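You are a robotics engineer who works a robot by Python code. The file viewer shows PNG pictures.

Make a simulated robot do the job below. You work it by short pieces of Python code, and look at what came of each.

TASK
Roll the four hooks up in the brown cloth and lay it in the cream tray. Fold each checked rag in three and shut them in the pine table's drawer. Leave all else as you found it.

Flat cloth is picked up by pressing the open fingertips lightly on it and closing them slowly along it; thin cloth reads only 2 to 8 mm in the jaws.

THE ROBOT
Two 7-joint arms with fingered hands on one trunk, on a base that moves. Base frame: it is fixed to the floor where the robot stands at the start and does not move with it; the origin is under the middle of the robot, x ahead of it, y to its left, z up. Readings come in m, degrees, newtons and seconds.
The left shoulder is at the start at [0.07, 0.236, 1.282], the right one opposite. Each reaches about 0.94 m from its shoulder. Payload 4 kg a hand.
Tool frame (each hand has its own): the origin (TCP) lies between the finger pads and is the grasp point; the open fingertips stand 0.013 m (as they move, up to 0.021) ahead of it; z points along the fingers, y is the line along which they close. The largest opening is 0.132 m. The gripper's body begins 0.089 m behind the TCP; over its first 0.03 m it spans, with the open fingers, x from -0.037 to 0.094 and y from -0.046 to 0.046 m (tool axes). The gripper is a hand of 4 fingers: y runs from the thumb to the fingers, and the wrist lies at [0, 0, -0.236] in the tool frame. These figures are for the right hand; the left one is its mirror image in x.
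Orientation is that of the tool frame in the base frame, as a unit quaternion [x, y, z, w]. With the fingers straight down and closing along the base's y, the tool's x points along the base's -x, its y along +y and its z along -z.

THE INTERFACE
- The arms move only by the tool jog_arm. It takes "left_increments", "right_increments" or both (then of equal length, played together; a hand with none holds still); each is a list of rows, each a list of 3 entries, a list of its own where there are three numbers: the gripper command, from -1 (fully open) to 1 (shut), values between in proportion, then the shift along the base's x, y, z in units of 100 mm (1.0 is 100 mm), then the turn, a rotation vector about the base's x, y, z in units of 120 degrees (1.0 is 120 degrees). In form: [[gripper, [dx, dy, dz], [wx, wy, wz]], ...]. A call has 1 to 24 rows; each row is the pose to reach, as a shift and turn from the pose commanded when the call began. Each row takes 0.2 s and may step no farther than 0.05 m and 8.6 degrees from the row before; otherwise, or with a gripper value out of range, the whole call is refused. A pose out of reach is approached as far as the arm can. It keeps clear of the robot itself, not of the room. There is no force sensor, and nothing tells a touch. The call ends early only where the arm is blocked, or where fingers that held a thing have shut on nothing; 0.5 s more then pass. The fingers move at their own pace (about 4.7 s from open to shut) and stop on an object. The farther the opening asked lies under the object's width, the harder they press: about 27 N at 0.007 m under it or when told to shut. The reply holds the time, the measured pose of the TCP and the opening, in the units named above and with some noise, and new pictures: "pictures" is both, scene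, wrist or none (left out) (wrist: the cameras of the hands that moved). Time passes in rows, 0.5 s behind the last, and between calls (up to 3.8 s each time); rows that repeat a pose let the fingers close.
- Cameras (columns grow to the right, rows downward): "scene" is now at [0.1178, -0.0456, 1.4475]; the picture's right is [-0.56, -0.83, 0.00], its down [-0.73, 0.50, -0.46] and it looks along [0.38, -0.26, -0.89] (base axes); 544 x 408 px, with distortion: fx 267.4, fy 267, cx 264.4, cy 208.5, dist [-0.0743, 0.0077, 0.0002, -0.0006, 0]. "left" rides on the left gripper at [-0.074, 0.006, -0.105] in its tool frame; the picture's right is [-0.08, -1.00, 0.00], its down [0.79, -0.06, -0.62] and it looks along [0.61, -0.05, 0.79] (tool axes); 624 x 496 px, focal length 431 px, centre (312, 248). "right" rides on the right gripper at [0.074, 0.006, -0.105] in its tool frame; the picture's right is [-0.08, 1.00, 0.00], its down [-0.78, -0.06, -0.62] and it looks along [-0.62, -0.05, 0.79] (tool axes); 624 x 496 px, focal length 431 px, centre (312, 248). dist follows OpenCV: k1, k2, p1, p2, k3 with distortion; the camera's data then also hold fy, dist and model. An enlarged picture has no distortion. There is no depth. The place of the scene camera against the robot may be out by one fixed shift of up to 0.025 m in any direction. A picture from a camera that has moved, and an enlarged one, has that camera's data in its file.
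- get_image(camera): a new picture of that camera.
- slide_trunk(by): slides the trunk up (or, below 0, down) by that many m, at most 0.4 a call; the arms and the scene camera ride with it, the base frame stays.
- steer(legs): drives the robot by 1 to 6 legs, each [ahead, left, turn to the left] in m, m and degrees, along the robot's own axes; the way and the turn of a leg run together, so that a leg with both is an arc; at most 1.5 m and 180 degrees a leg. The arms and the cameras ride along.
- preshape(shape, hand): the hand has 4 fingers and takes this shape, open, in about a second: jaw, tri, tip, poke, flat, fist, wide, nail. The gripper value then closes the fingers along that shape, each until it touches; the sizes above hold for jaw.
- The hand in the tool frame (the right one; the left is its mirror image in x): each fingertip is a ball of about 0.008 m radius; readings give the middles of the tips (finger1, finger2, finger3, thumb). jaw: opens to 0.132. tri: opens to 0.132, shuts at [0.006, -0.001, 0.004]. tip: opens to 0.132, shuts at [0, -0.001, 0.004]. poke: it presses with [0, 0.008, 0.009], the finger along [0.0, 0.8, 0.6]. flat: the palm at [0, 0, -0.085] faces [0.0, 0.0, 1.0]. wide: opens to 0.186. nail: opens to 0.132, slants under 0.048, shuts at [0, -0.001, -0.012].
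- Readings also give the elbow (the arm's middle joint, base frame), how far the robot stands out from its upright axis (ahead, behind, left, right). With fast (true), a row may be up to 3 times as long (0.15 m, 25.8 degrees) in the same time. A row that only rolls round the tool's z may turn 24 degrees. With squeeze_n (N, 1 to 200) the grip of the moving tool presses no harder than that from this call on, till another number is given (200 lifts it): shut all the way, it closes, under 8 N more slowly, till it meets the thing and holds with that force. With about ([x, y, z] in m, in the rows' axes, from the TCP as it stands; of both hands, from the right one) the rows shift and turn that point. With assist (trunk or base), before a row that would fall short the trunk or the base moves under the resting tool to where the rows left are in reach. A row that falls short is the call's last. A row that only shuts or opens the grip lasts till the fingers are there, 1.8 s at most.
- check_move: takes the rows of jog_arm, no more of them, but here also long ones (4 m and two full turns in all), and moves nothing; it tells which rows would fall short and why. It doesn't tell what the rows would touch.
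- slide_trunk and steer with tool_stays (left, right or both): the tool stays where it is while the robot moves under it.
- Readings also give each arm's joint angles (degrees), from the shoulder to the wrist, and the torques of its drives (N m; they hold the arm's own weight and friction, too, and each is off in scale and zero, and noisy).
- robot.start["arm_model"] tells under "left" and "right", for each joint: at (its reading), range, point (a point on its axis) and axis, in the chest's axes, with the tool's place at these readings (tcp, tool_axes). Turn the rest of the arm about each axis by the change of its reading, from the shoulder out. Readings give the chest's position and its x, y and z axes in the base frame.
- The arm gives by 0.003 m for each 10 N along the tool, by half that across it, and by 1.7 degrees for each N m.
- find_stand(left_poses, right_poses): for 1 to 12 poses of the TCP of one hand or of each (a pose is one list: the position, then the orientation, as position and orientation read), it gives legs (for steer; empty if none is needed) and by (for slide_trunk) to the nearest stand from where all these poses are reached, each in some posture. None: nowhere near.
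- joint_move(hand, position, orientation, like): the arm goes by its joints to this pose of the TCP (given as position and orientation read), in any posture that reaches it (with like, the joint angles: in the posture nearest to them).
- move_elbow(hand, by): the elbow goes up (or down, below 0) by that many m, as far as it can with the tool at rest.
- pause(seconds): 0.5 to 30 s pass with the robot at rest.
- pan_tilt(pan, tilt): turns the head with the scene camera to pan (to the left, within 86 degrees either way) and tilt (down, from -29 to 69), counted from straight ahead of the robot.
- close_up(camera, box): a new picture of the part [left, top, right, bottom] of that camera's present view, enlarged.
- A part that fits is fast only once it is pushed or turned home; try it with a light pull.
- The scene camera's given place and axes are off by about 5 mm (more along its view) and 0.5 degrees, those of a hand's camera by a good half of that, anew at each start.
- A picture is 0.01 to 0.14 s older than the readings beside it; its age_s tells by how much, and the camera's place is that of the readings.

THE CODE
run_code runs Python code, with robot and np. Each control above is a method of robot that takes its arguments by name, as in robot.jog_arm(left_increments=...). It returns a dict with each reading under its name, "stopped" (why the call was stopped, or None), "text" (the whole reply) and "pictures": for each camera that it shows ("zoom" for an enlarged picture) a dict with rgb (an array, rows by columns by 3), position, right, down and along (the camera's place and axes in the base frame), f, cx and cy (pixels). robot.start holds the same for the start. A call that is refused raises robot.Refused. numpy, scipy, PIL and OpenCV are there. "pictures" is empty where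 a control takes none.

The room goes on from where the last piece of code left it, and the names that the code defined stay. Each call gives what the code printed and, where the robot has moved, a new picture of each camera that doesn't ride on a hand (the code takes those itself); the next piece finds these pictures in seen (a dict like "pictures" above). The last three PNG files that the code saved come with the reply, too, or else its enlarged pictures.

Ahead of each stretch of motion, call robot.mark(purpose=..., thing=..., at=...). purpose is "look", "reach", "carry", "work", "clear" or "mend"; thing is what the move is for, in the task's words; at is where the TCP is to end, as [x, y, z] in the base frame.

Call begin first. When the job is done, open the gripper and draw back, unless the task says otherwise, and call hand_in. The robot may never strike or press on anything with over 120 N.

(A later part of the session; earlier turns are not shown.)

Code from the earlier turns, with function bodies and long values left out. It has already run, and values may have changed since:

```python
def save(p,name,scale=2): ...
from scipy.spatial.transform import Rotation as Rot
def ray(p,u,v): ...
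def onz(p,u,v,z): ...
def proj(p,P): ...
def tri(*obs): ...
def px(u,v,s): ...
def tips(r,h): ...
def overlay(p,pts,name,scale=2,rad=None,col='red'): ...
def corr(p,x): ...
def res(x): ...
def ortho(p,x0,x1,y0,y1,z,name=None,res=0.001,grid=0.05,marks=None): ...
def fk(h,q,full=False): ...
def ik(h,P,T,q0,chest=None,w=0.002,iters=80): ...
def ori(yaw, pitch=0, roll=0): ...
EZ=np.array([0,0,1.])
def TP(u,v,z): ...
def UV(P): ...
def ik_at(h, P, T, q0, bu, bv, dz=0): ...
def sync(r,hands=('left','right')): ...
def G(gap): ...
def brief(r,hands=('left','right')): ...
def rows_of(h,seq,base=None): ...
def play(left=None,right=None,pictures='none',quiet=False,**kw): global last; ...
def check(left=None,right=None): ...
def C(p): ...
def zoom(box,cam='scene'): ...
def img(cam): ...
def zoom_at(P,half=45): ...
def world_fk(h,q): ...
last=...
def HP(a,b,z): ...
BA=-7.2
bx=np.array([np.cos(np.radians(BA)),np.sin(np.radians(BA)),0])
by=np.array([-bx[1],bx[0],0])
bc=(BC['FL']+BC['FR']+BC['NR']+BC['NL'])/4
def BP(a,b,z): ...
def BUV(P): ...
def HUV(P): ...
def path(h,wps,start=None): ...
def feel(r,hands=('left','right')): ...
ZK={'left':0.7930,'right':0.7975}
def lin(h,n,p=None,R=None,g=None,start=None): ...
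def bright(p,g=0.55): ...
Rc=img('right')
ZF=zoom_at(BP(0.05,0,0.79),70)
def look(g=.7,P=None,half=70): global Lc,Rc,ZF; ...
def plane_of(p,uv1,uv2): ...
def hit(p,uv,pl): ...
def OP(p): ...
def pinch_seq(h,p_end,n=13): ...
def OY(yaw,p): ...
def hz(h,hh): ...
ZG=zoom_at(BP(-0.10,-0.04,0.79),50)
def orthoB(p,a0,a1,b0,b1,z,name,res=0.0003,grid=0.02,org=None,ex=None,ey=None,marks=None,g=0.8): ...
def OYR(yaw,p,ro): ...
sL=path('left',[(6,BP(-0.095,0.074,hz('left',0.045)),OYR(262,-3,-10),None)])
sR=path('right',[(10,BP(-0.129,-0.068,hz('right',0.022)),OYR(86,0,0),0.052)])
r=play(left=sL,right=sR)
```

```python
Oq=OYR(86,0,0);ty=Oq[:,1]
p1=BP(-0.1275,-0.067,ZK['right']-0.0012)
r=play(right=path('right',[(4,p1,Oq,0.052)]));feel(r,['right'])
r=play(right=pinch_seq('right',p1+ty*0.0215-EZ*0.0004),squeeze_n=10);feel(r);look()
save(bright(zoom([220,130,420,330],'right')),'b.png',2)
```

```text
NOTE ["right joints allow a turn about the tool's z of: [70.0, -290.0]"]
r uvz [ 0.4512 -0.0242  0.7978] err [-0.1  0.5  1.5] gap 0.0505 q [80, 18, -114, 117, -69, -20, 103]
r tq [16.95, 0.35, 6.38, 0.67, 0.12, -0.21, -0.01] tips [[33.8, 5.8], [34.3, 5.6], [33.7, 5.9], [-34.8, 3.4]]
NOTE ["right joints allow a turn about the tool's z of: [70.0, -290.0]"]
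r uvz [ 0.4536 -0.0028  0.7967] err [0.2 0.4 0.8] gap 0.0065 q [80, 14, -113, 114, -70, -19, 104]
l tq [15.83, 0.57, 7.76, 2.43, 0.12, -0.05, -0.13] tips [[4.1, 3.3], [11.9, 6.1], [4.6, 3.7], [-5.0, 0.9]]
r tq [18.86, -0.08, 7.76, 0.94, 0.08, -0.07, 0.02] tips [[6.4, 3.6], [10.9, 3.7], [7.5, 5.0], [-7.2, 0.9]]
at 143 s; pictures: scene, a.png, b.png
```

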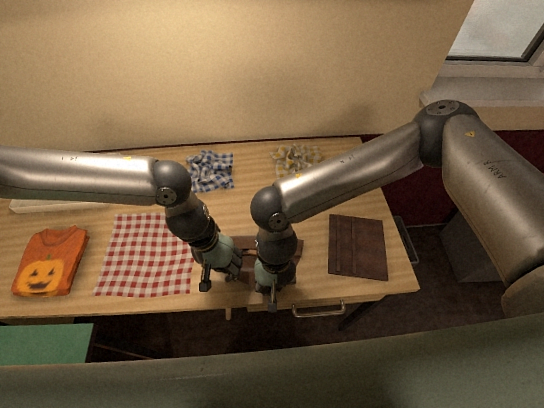

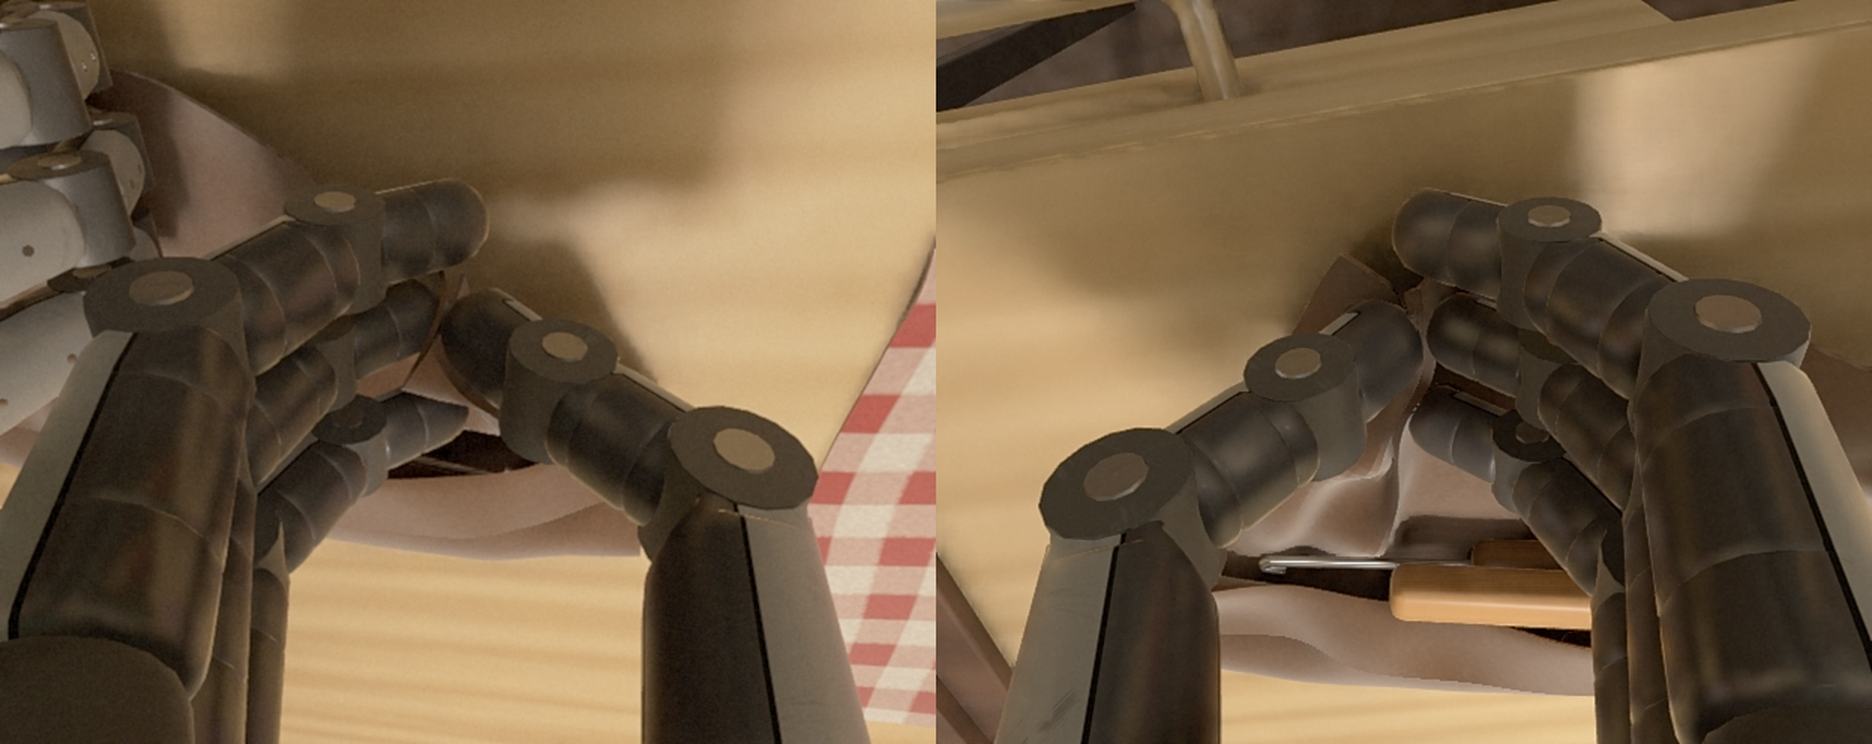

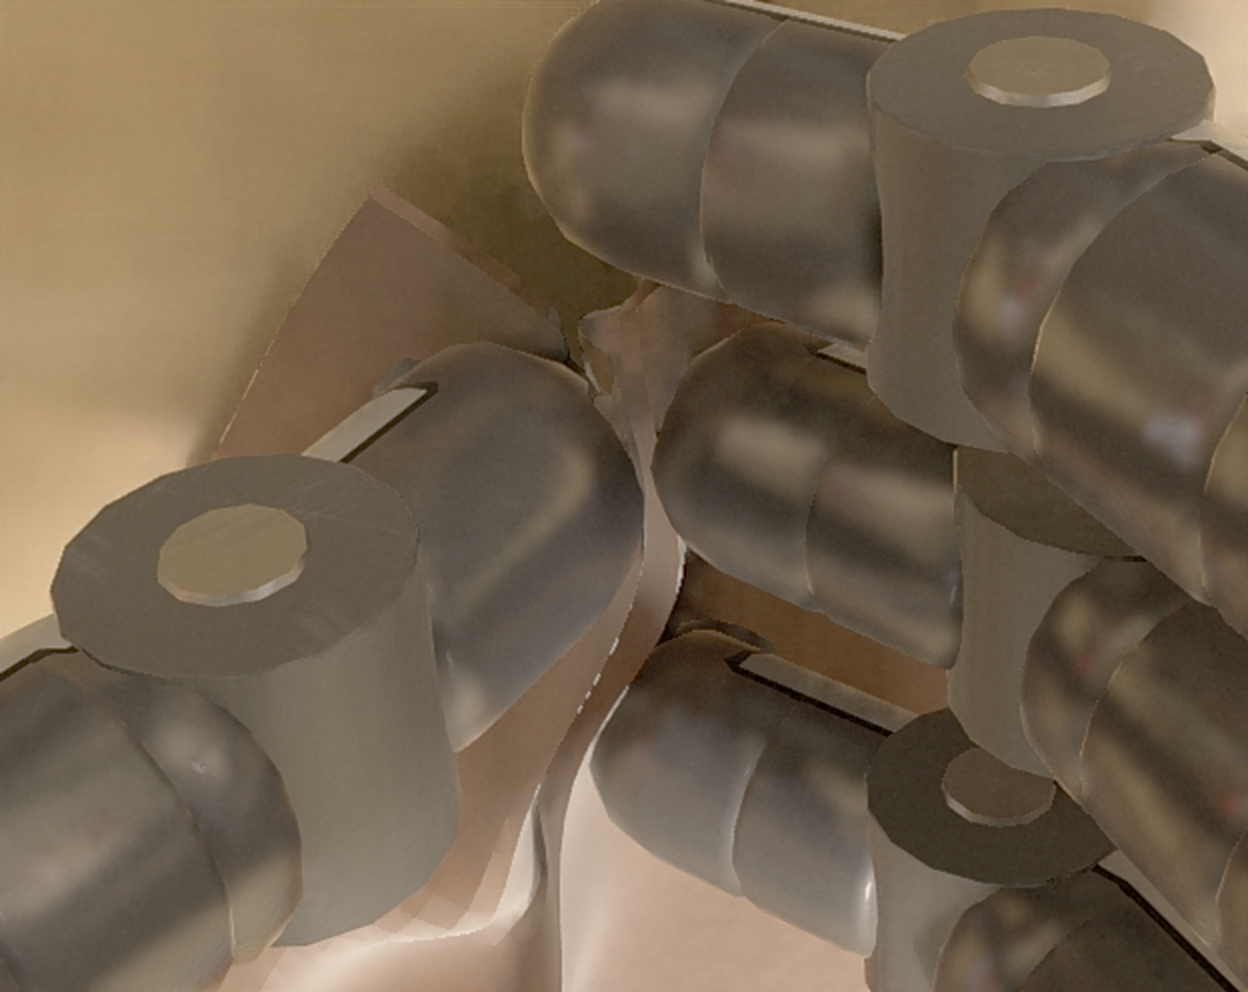

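```python
robot.mark(purpose='work',thing='the brown cloth, wound round the hooks',at=list(BP(0.036,-0.062,0.836)))
sL=path('left',[(6,BP(-0.097,0.064,hz('left',0.048)),OYR(260,-6,-10),None)])
sR=path('right',[(6,BP(-0.101,-0.054,hz('right',0.046)),OYR(96,-6,8),None)])
check(left=sL,right=sR)
r=play(left=sL,right=sR);feel(r);look(P=BP(-0.06,0,0.82),half=55)
```

```text
every row is in reach
left fingertips at the last pose, as now bent (base frame): [[0.47, 0.06, 0.833], [0.489, 0.045, 0.83], [0.513, 0.045, 0.829], [0.495, 0.062, 0.832]]
right fingertips at the last pose, as now bent (base frame): [[0.451, -0.053, 0.835], [0.474, -0.047, 0.832], [0.497, -0.053, 0.831], [0.474, -0.065, 0.833]]
NOTE ["left joints allow a turn about the tool's z of: [250.0, -110.0]", "right joints allow a turn about the tool's z of: [90.0, -270.0]"]
l uvz [0.485  0.1057 0.833 ] err [-0.5  0.4 -0. ] gap 0.003 q [85, 31, -111, 116, -61, -7, 70]
r uvz [ 0.4782 -0.0119  0.836 ] err [0.1 0.6 0.5] gap 0.0015 q [85, 25, -110, 116, -64, -8, 83]
l tq [16.62, 1.32, 8.0, 2.46, 0.09, 0.06, -0.13] tips [[4.1, 3.3], [11.9, 6.1], [4.6, 3.7], [-5.0, 0.9]]
r tq [20.2, 0.68, 8.75, 0.99, 0.16, 0.23, -0.04] tips [[3.9, 4.4], [12.3, 6.0], [3.4, 3.5], [-6.2, 1.5]]
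at 145 s; pictures: scene, a.png, c.png
```

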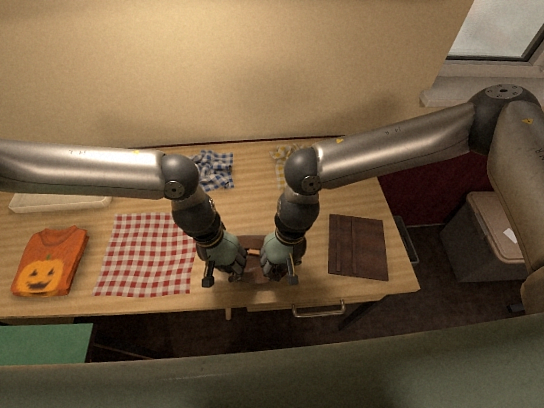

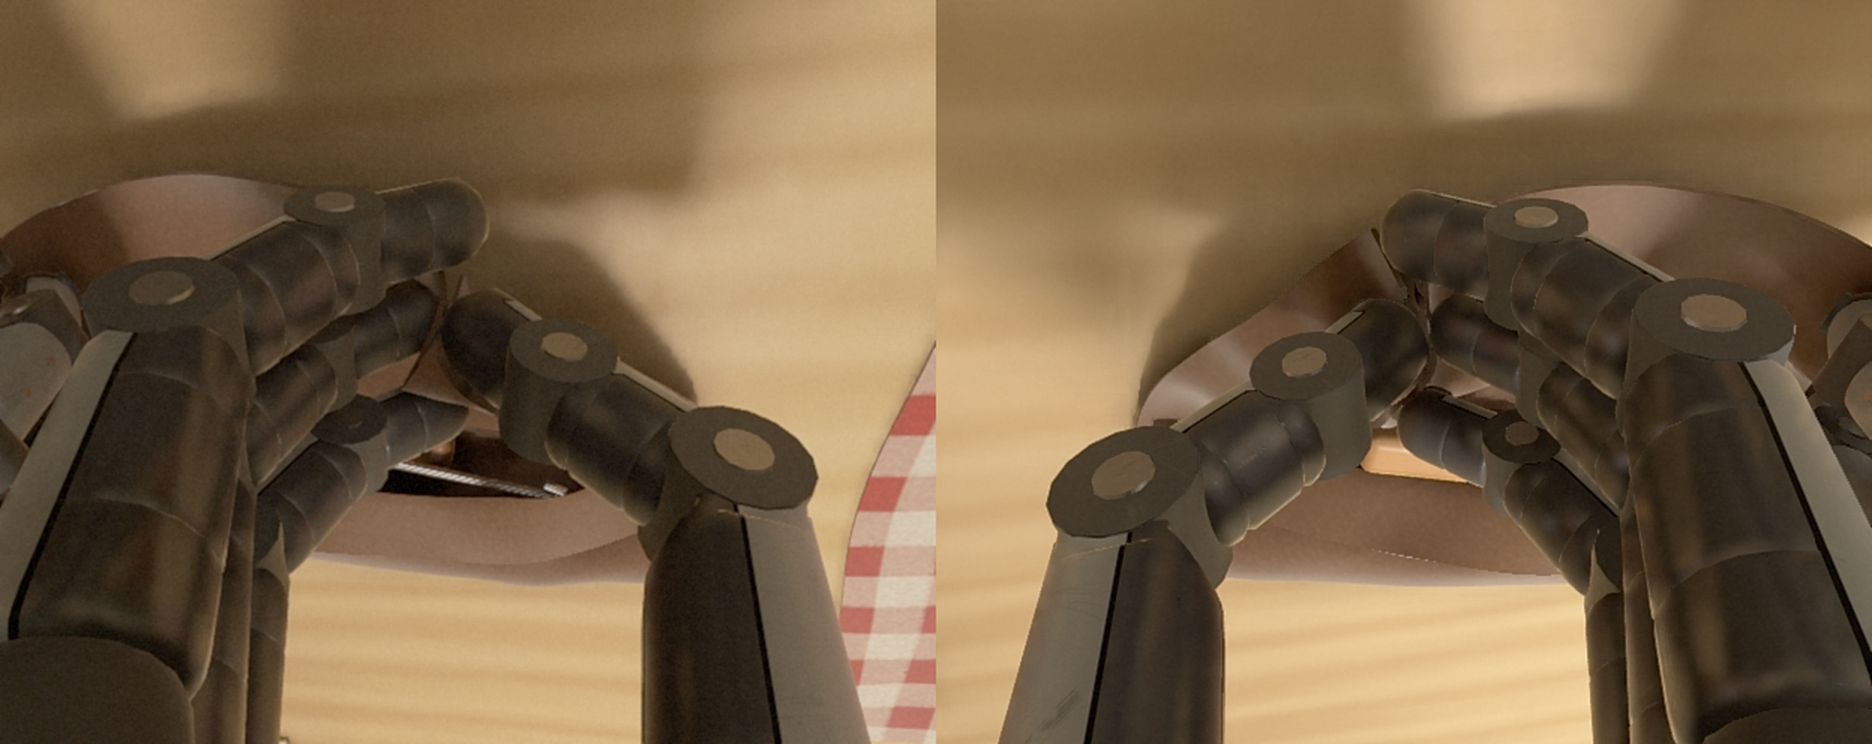

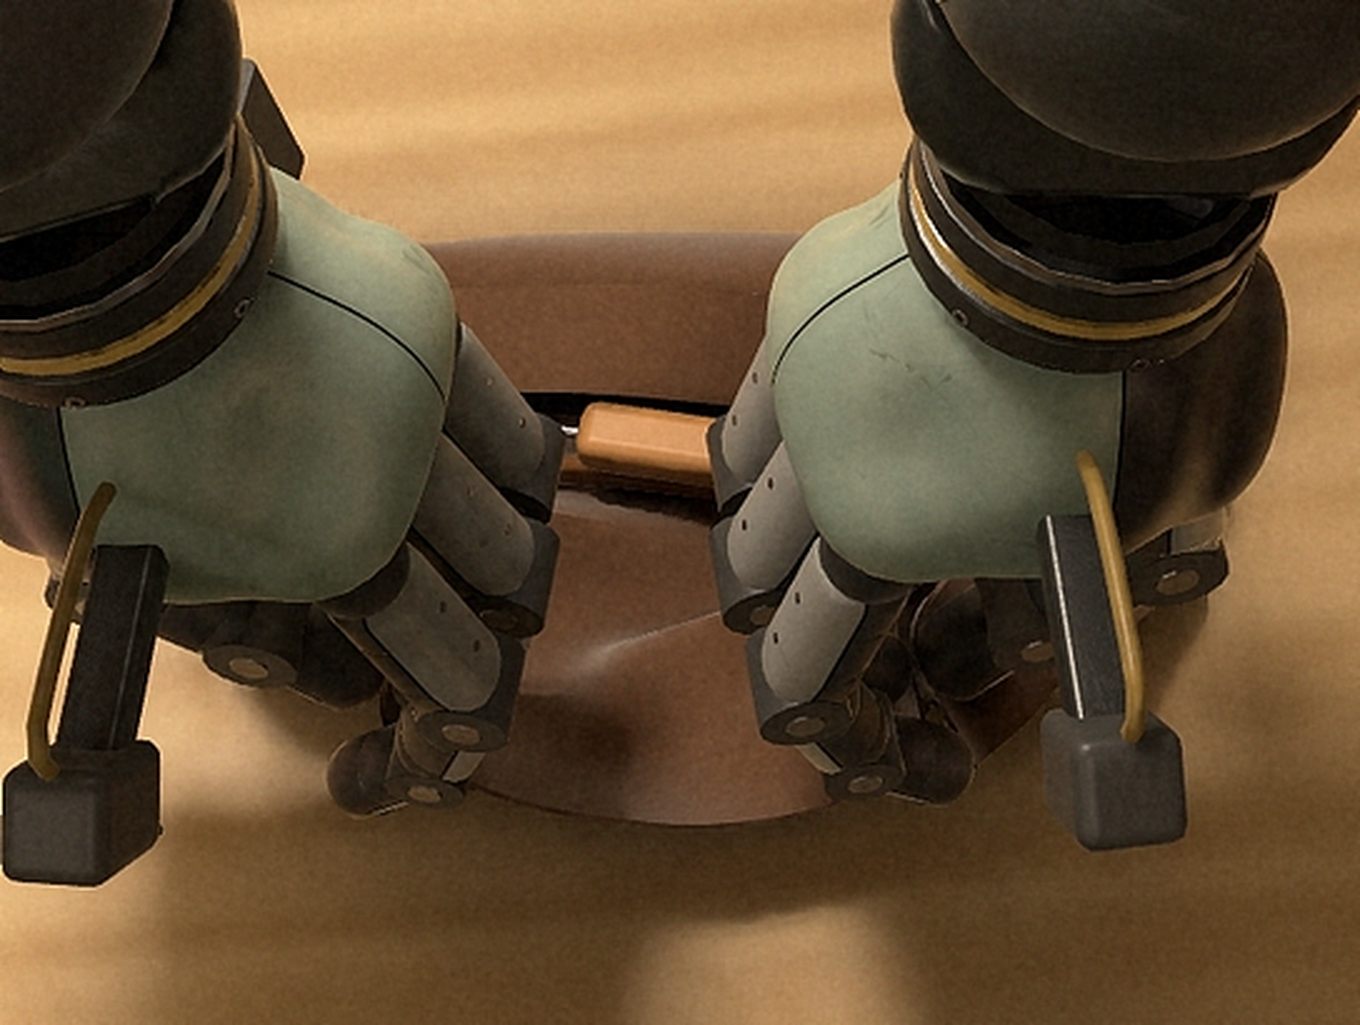

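```python
sL=path('left',[(4,BP(-0.068,0.064,hz('left',0.070)),OYR(248,-14,-12),None),(5,BP(-0.022,0.064,hz('left',0.076)),OYR(236,-22,-14),None)])
sR=path('right',[(4,BP(-0.069,-0.058,hz('right',0.070)),OYR(110,-14,12),None),(5,BP(-0.022,-0.061,hz('right',0.076)),OYR(124,-22,14),None)])
check(left=sL,right=sR)
r=play(left=sL,right=sR);feel(r);look(P=BP(-0.02,0,0.82),half=55)
```

```text
every row is in reach
left fingertips at the last pose, as now bent (base frame): [[0.548, 0.061, 0.864], [0.558, 0.039, 0.861], [0.579, 0.028, 0.856], [0.57, 0.051, 0.859]]
right fingertips at the last pose, as now bent (base frame): [[0.529, -0.083, 0.868], [0.545, -0.064, 0.865], [0.569, -0.06, 0.86], [0.554, -0.08, 0.862]]
NOTE ["left joints allow a turn about the tool's z of: [220.0, -150.0]", "right joints allow a turn about the tool's z of: [140.0, -220.0]"]
l uvz [0.5604 0.1033 0.8613] err [-0.1 -0.   0.3] gap 0.003 q [90, 23, -114, 89, -63, 26, 28]
r uvz [ 0.557  -0.0218  0.8665] err [-0.  -0.1  1. ] gap 0.0013 q [89, 23, -112, 90, -63, 24, 33]
l tq [20.24, 0.36, 7.84, 0.09, -0.28, 0.39, -0.15] tips [[4.1, 3.3], [11.9, 6.1], [3.7, 3.6], [-4.2, 0.2]]
r tq [23.11, 0.71, 8.74, -0.41, 0.13, 0.43, 0.06] tips [[3.6, 3.5], [12.3, 6.0], [3.4, 3.5], [-6.2, 1.5]]
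at 147 s; pictures: scene, a.png, c.png
```

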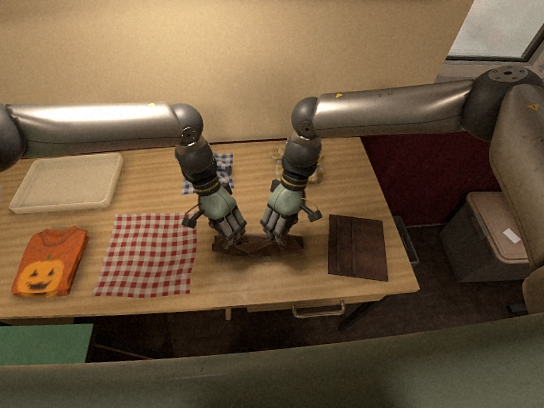

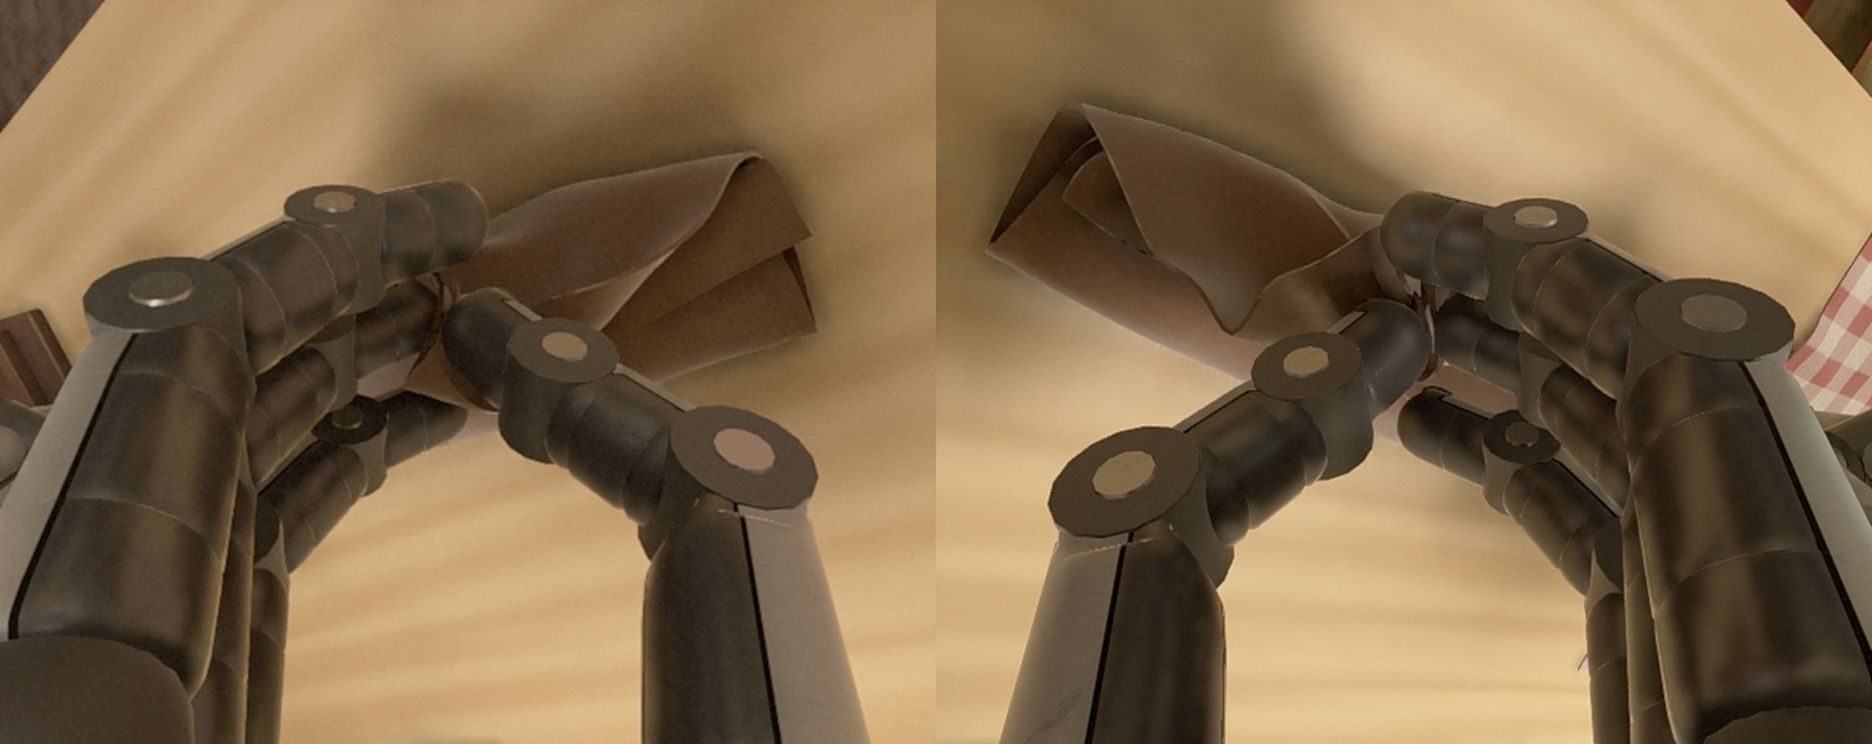

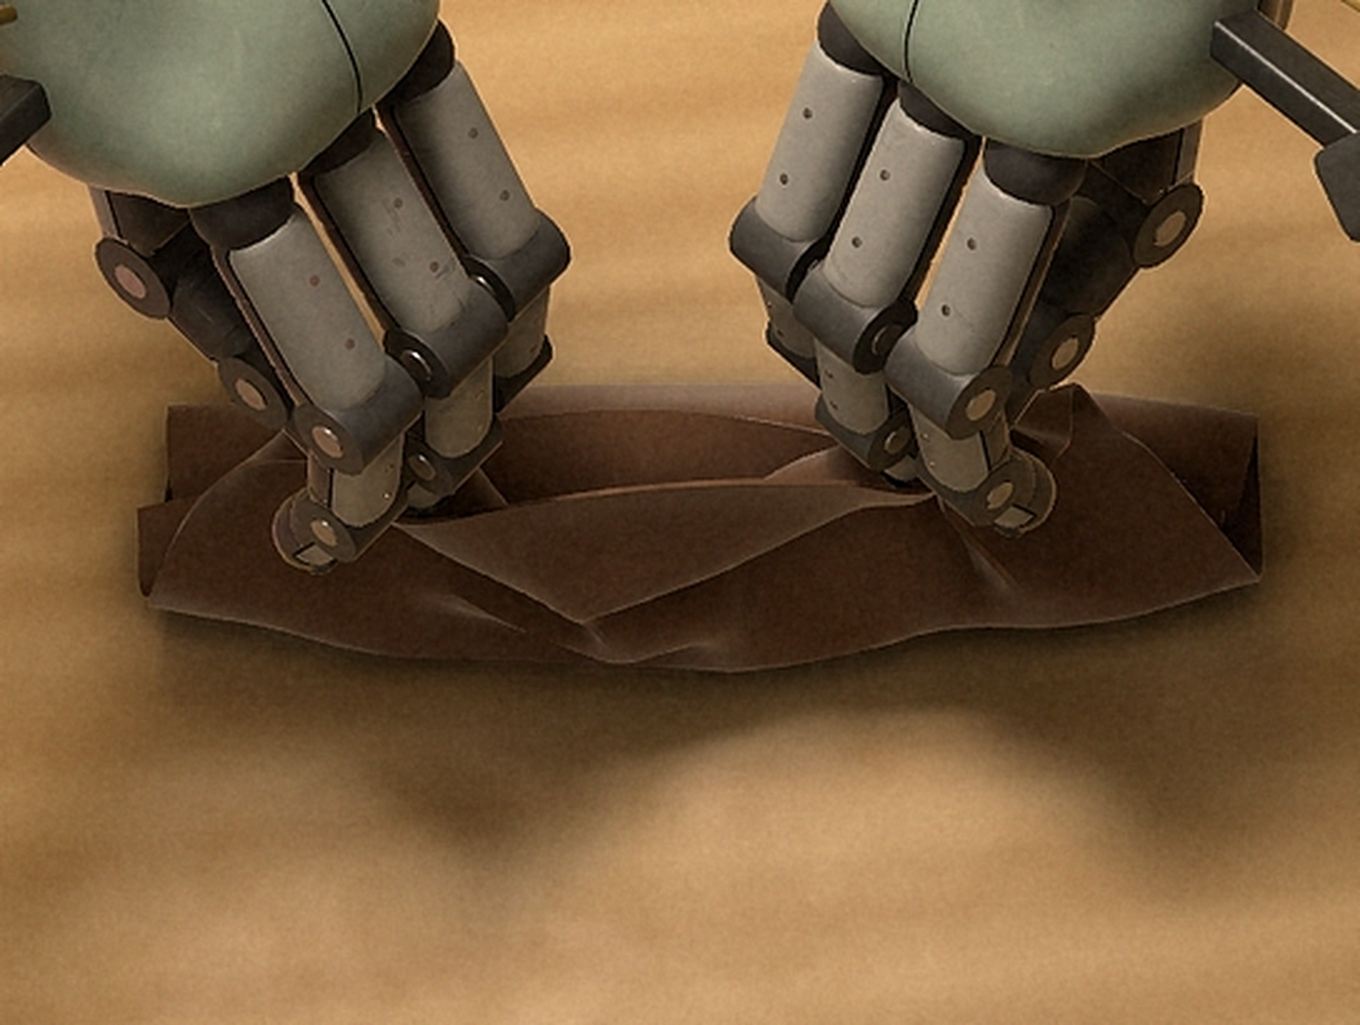

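```python
sL=path('left',[(4,BP(0.014,0.065,hz('left',0.064)),OYR(232,-22,-14),None),(4,BP(0.038,0.065,hz('left',0.047)),OYR(230,-22,-14),None)])
sR=path('right',[(4,BP(0.014,-0.062,hz('right',0.064)),OYR(128,-22,14),None),(4,BP(0.038,-0.062,hz('right',0.047)),OYR(130,-22,14),None)])
check(left=sL,right=sR)
r=play(left=sL,right=sR);feel(r);look(P=BP(-0.0,0,0.81),half=55)
```

```text
every row is in reach
left fingertips at the last pose, as now bent (base frame): [[0.609, 0.056, 0.834], [0.617, 0.033, 0.832], [0.637, 0.021, 0.828], [0.631, 0.045, 0.831]]
right fingertips at the last pose, as now bent (base frame): [[0.59, -0.094, 0.839], [0.603, -0.073, 0.836], [0.627, -0.067, 0.833], [0.614, -0.088, 0.832]]
NOTE ["left joints allow a turn about the tool's z of: [200.0, -170.0]", "right joints allow a turn about the tool's z of: [160.0, -210.0]"]
l uvz [0.6205 0.103  0.8321] err [0.  0.4 0.1] gap 0.003 q [88, 14, -120, 69, -62, 34, 12]
r uvz [ 0.6178 -0.0234  0.8364] err [ 1.   0.8 -0.1] gap 0.0013 q [88, 14, -117, 70, -62, 32, 18]
l tq [21.98, 1.45, 7.02, -0.76, -0.41, 0.14, -0.1] tips [[4.1, 3.3], [11.9, 6.1], [3.7, 3.6], [-4.2, 0.2]]
r tq [25.82, 0.9, 7.35, -0.88, -0.17, 0.35, 0.02] tips [[3.6, 3.5], [12.3, 6.0], [3.4, 3.5], [-5.2, 1.0]]
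at 150 s; pictures: scene, a.png, c.png
```

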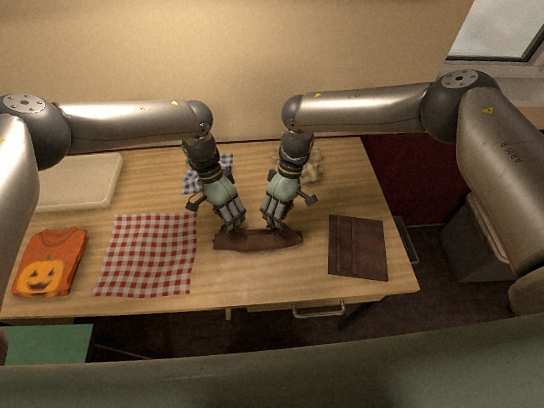

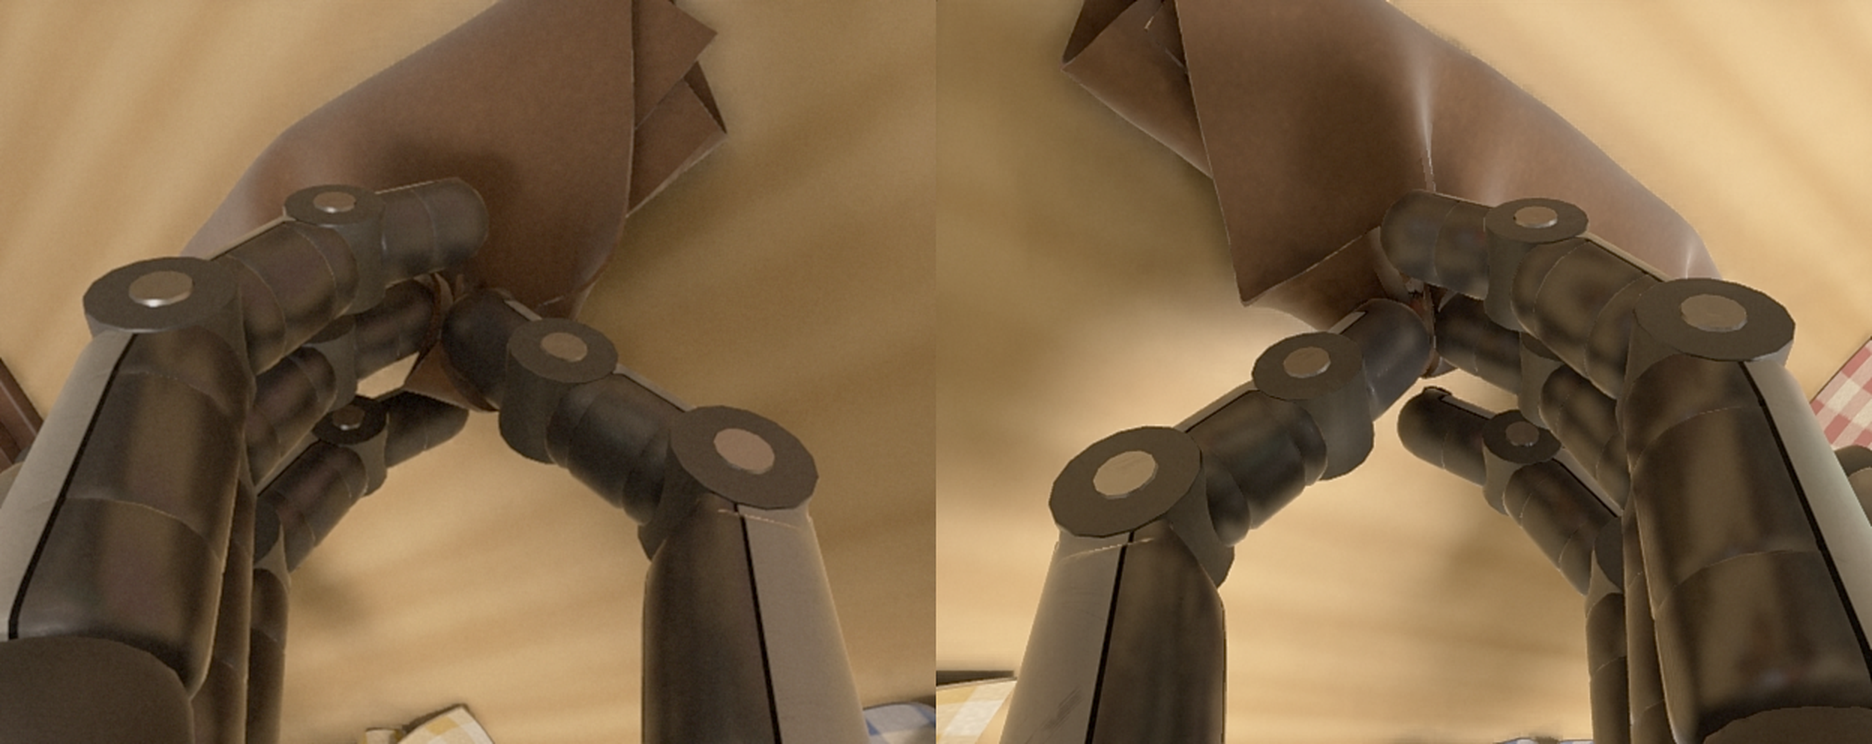

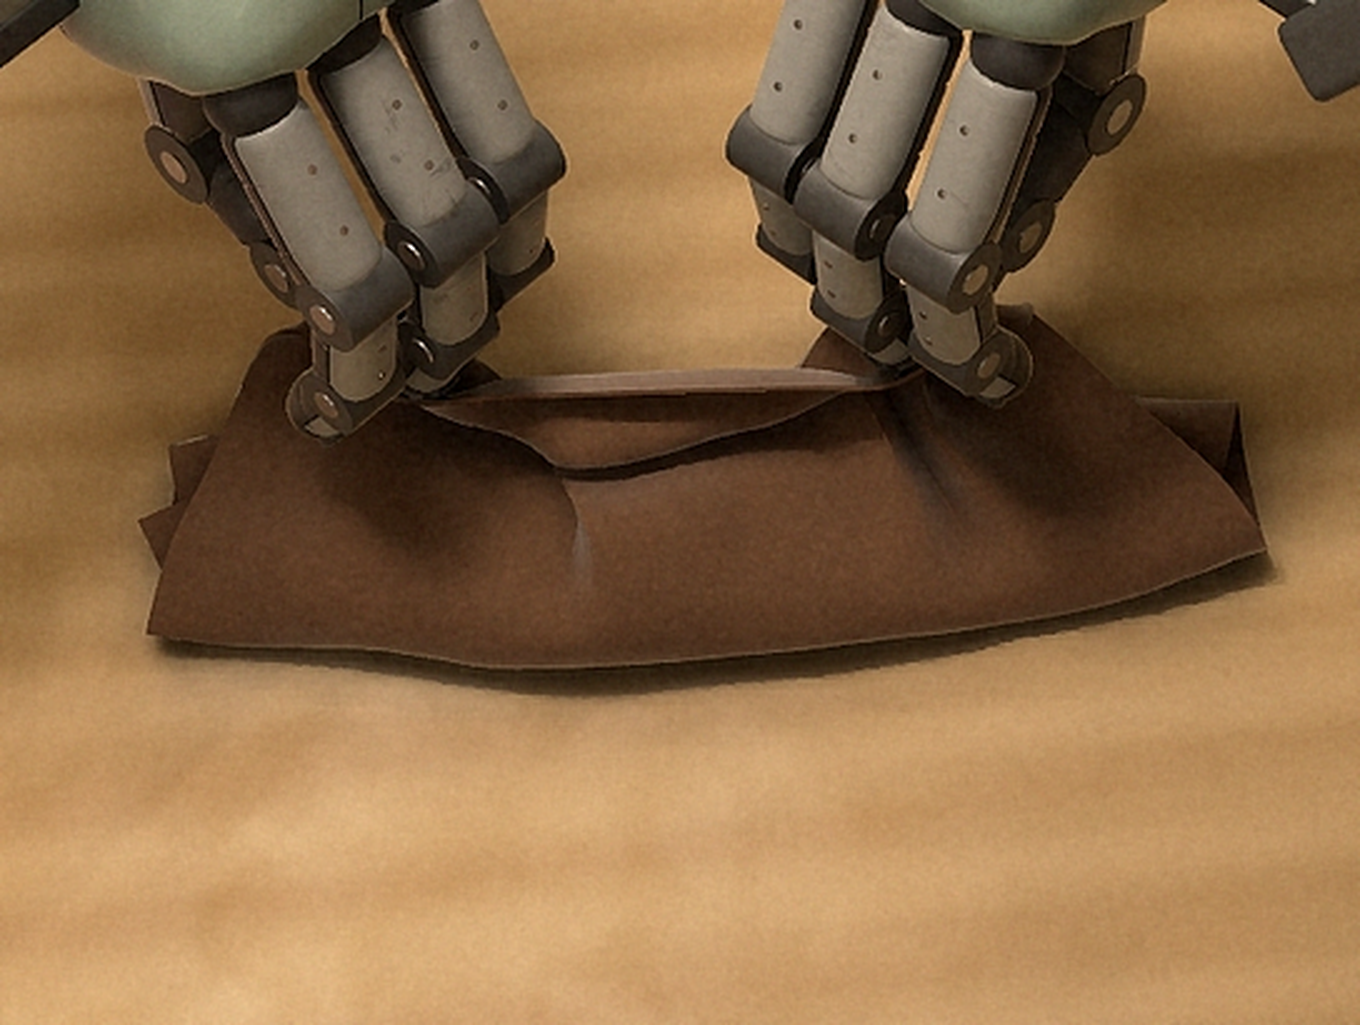

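```python
cF=C(ZF)
print('near',[BUV(onz(cF,*px(u,v,2.5),z)) for u,v,z in[(150,632,.79),(350,648,.797),(520,668,.8),(800,650,.8),(1050,615,.8),(1265,550,.795)]])
print('far ends',[BUV(onz(cF,*px(u,v,2.5),z)) for u,v,z in[(170,445,.79),(1238,402,.79)]],'edge',BUV(onz(cF,*px(680,385,2.5),0.826)))
sL=path('left',[(5,BP(0.056,0.066,hz('left',0.030)),OYR(226,-20,-14),None)])
sR=path('right',[(5,BP(0.056,-0.063,hz('right',0.030)),OYR(134,-20,14),None)])
check(left=sL,right=sR)
r=play(left=sL,right=sR);feel(r);look(P=BP(0.01,0,0.81),half=55)
```

```text
near [array([-0.0134,  0.122 ,  0.79  ]), array([-0.0232,  0.0755,  0.797 ]), array([-0.0316,  0.0372,  0.8   ]), array([-0.0307, -0.0251,  0.8   ]), array([-0.0252, -0.0815,  0.8   ]), array([-0.0093, -0.1326,  0.795 ])]
far ends [array([0.0348, 0.12  , 0.79  ]), array([ 0.0322, -0.1323,  0.79  ])] edge [ 0.0237 -0.0011  0.826 ]
every row is in reach
left fingertips at the last pose, as now bent (base frame): [[0.628, 0.056, 0.816], [0.634, 0.033, 0.815], [0.654, 0.019, 0.812], [0.649, 0.043, 0.814]]
right fingertips at the last pose, as now bent (base frame): [[0.608, -0.098, 0.82], [0.62, -0.077, 0.819], [0.644, -0.07, 0.817], [0.631, -0.091, 0.817]]
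NOTE ["left joints allow a turn about the tool's z of: [200.0, -180.0]", "right joints allow a turn about the tool's z of: [170.0, -200.0]"]
l uvz [0.6382 0.1028 0.8161] err [-0.3 -0.3  1.1] gap 0.003 q [87, 12, -122, 64, -60, 34, 8]
r uvz [ 0.6347 -0.0258  0.82  ] err [-0.2  0.1  0.5] gap 0.001 q [86, 13, -119, 67, -60, 32, 12]
l tq [21.91, 1.86, 6.04, -1.11, -0.63, 0.09, -0.11] tips [[4.1, 3.3], [11.9, 6.1], [3.7, 3.6], [-4.2, 0.2]]
r tq [26.08, 1.44, 6.67, -1.21, -0.2, 0.22, 0.01] tips [[3.6, 3.5], [12.3, 6.0], [3.4, 3.5], [-5.2, 1.0]]
at 152 s; pictures: scene, a.png, c.png
```

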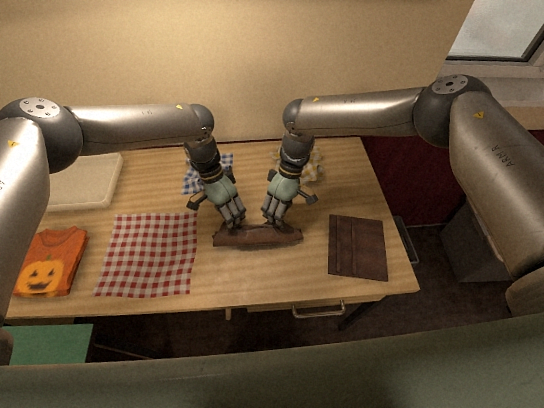

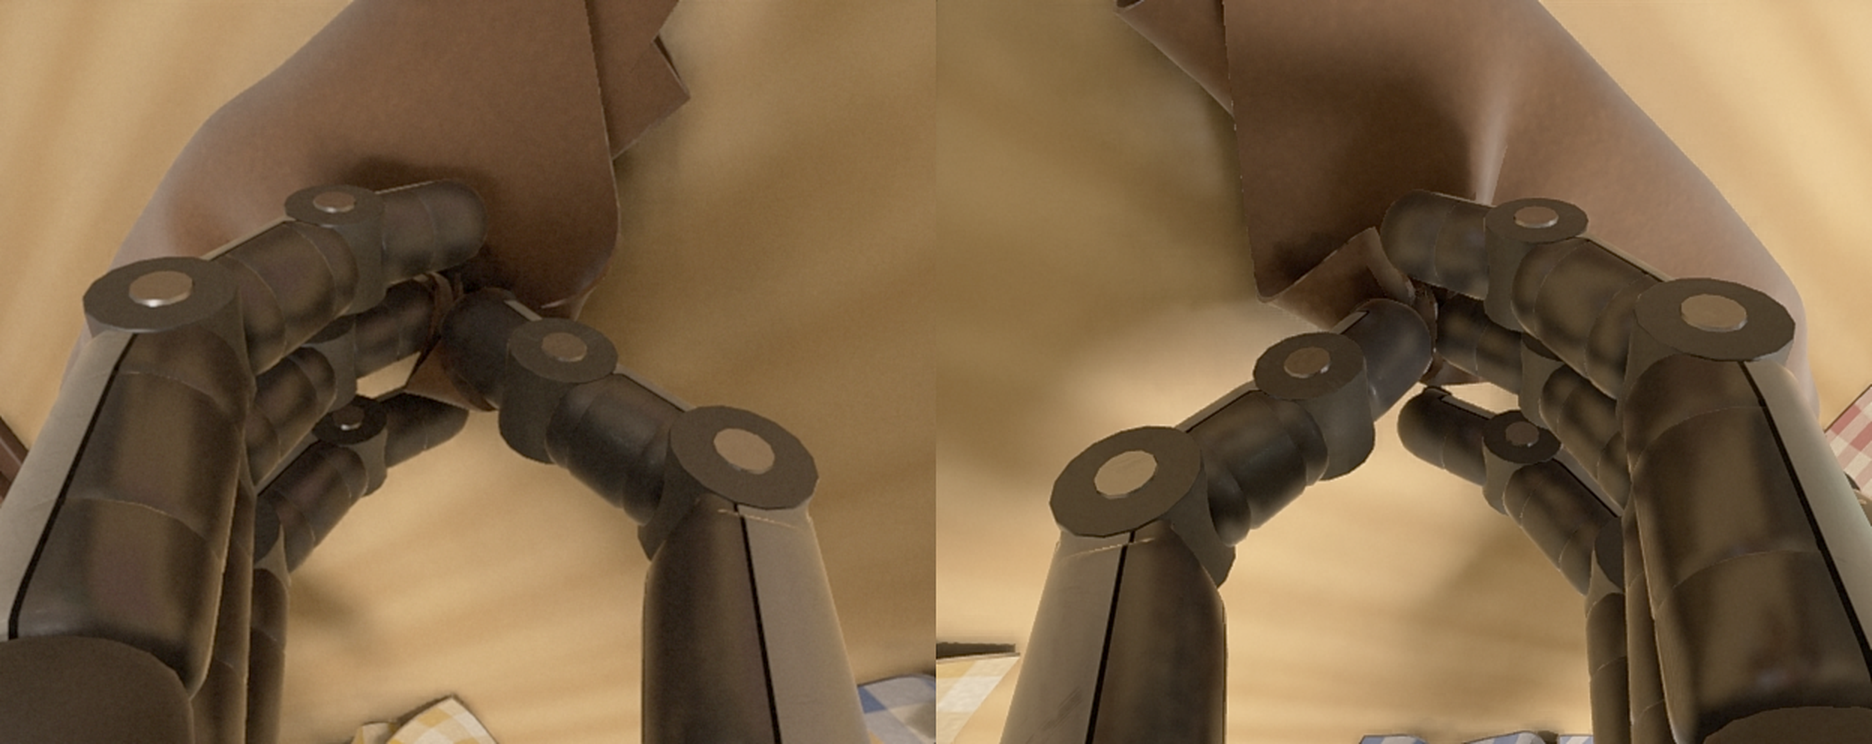

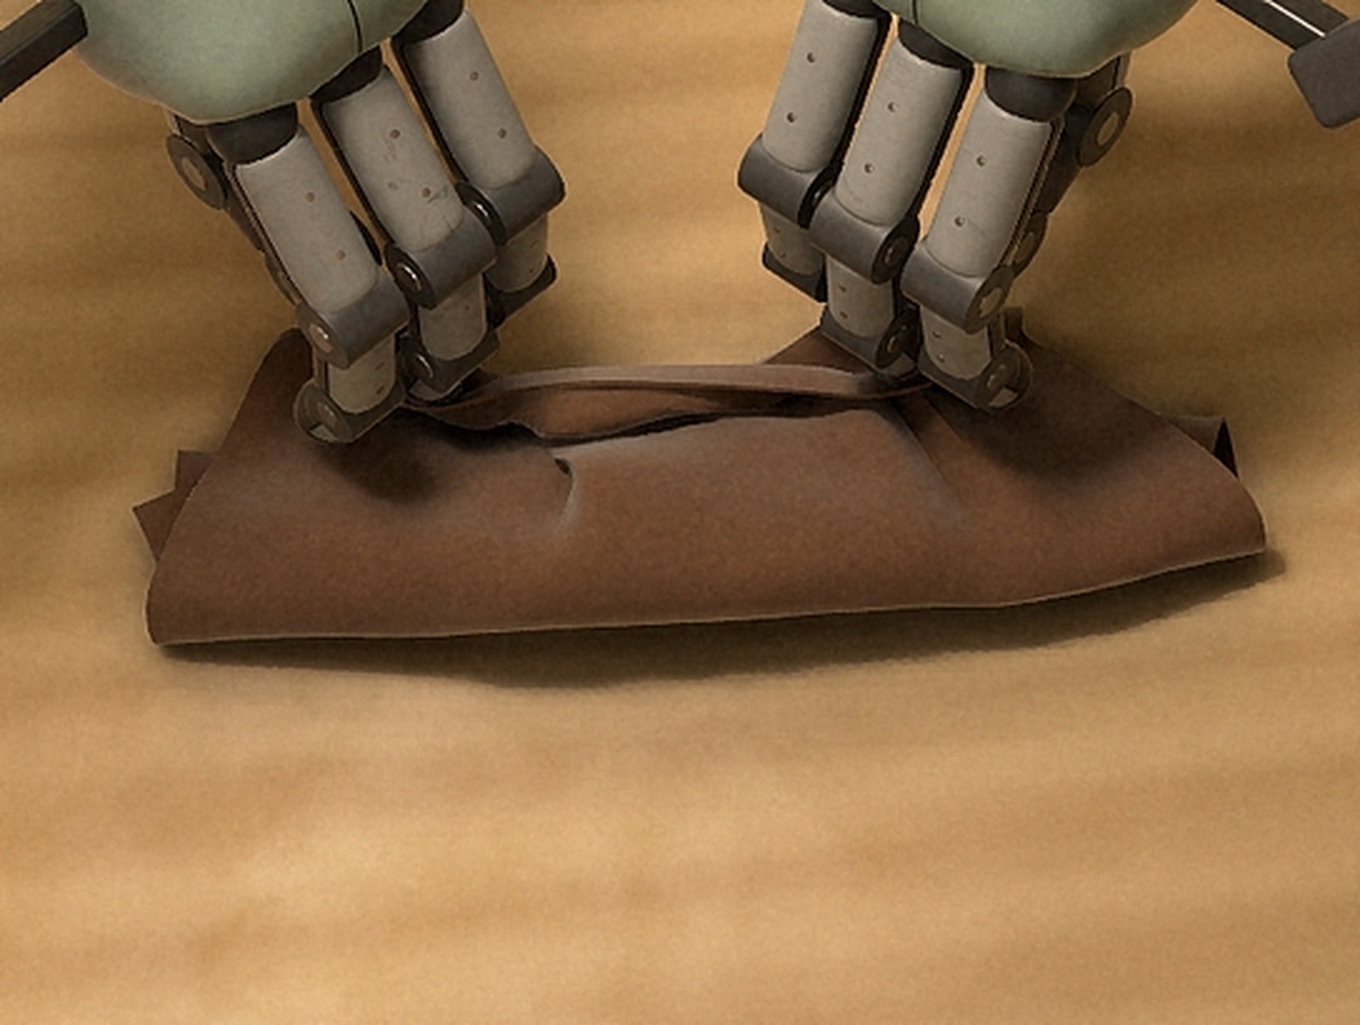

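```python
robot.mark(purpose='clear',thing='the rolled brown cloth',at=list(BP(0.04,-0.2,0.86)))
sL=path('left',[(5,BP(0.064,0.073,hz('left',0.024)),None,0.026),(4,BP(0.068,0.095,hz('left',0.06)),OYR(212,-10,-8),0.045),(5,BP(0.03,0.125,hz('left',0.085)),OYR(180,0,0),0.07)])
sR=path('right',[(5,BP(0.064,-0.070,hz('right',0.024)),None,0.026),(4,BP(0.068,-0.10,hz('right',0.06)),OYR(148,-10,8),0.045),(5,BP(0.03,-0.19,hz('right',0.07)),OYR(180,0,0),0.06)])
r=play(left=sL,right=sR,squeeze_n=200);look(P=BP(0.01,0,0.81),half=55)
```

```text
NOTE ["left joints allow a turn about the tool's z of: [160.0, -190.0]", "right joints allow a turn about the tool's z of: [200.0, -160.0]"]
l uvz [0.6134 0.1629 0.8705] err [-0.7  0.2  0.5] gap 0.067 q [104, 22, -128, 102, -56, 6, -15]
r uvz [ 0.6049 -0.1524  0.86  ] err [-0.6 -0.3  0.5] gap 0.058 q [101, 32, -126, 105, -59, 1, -18]
at 155 s; pictures: scene, a.png, c.png
```

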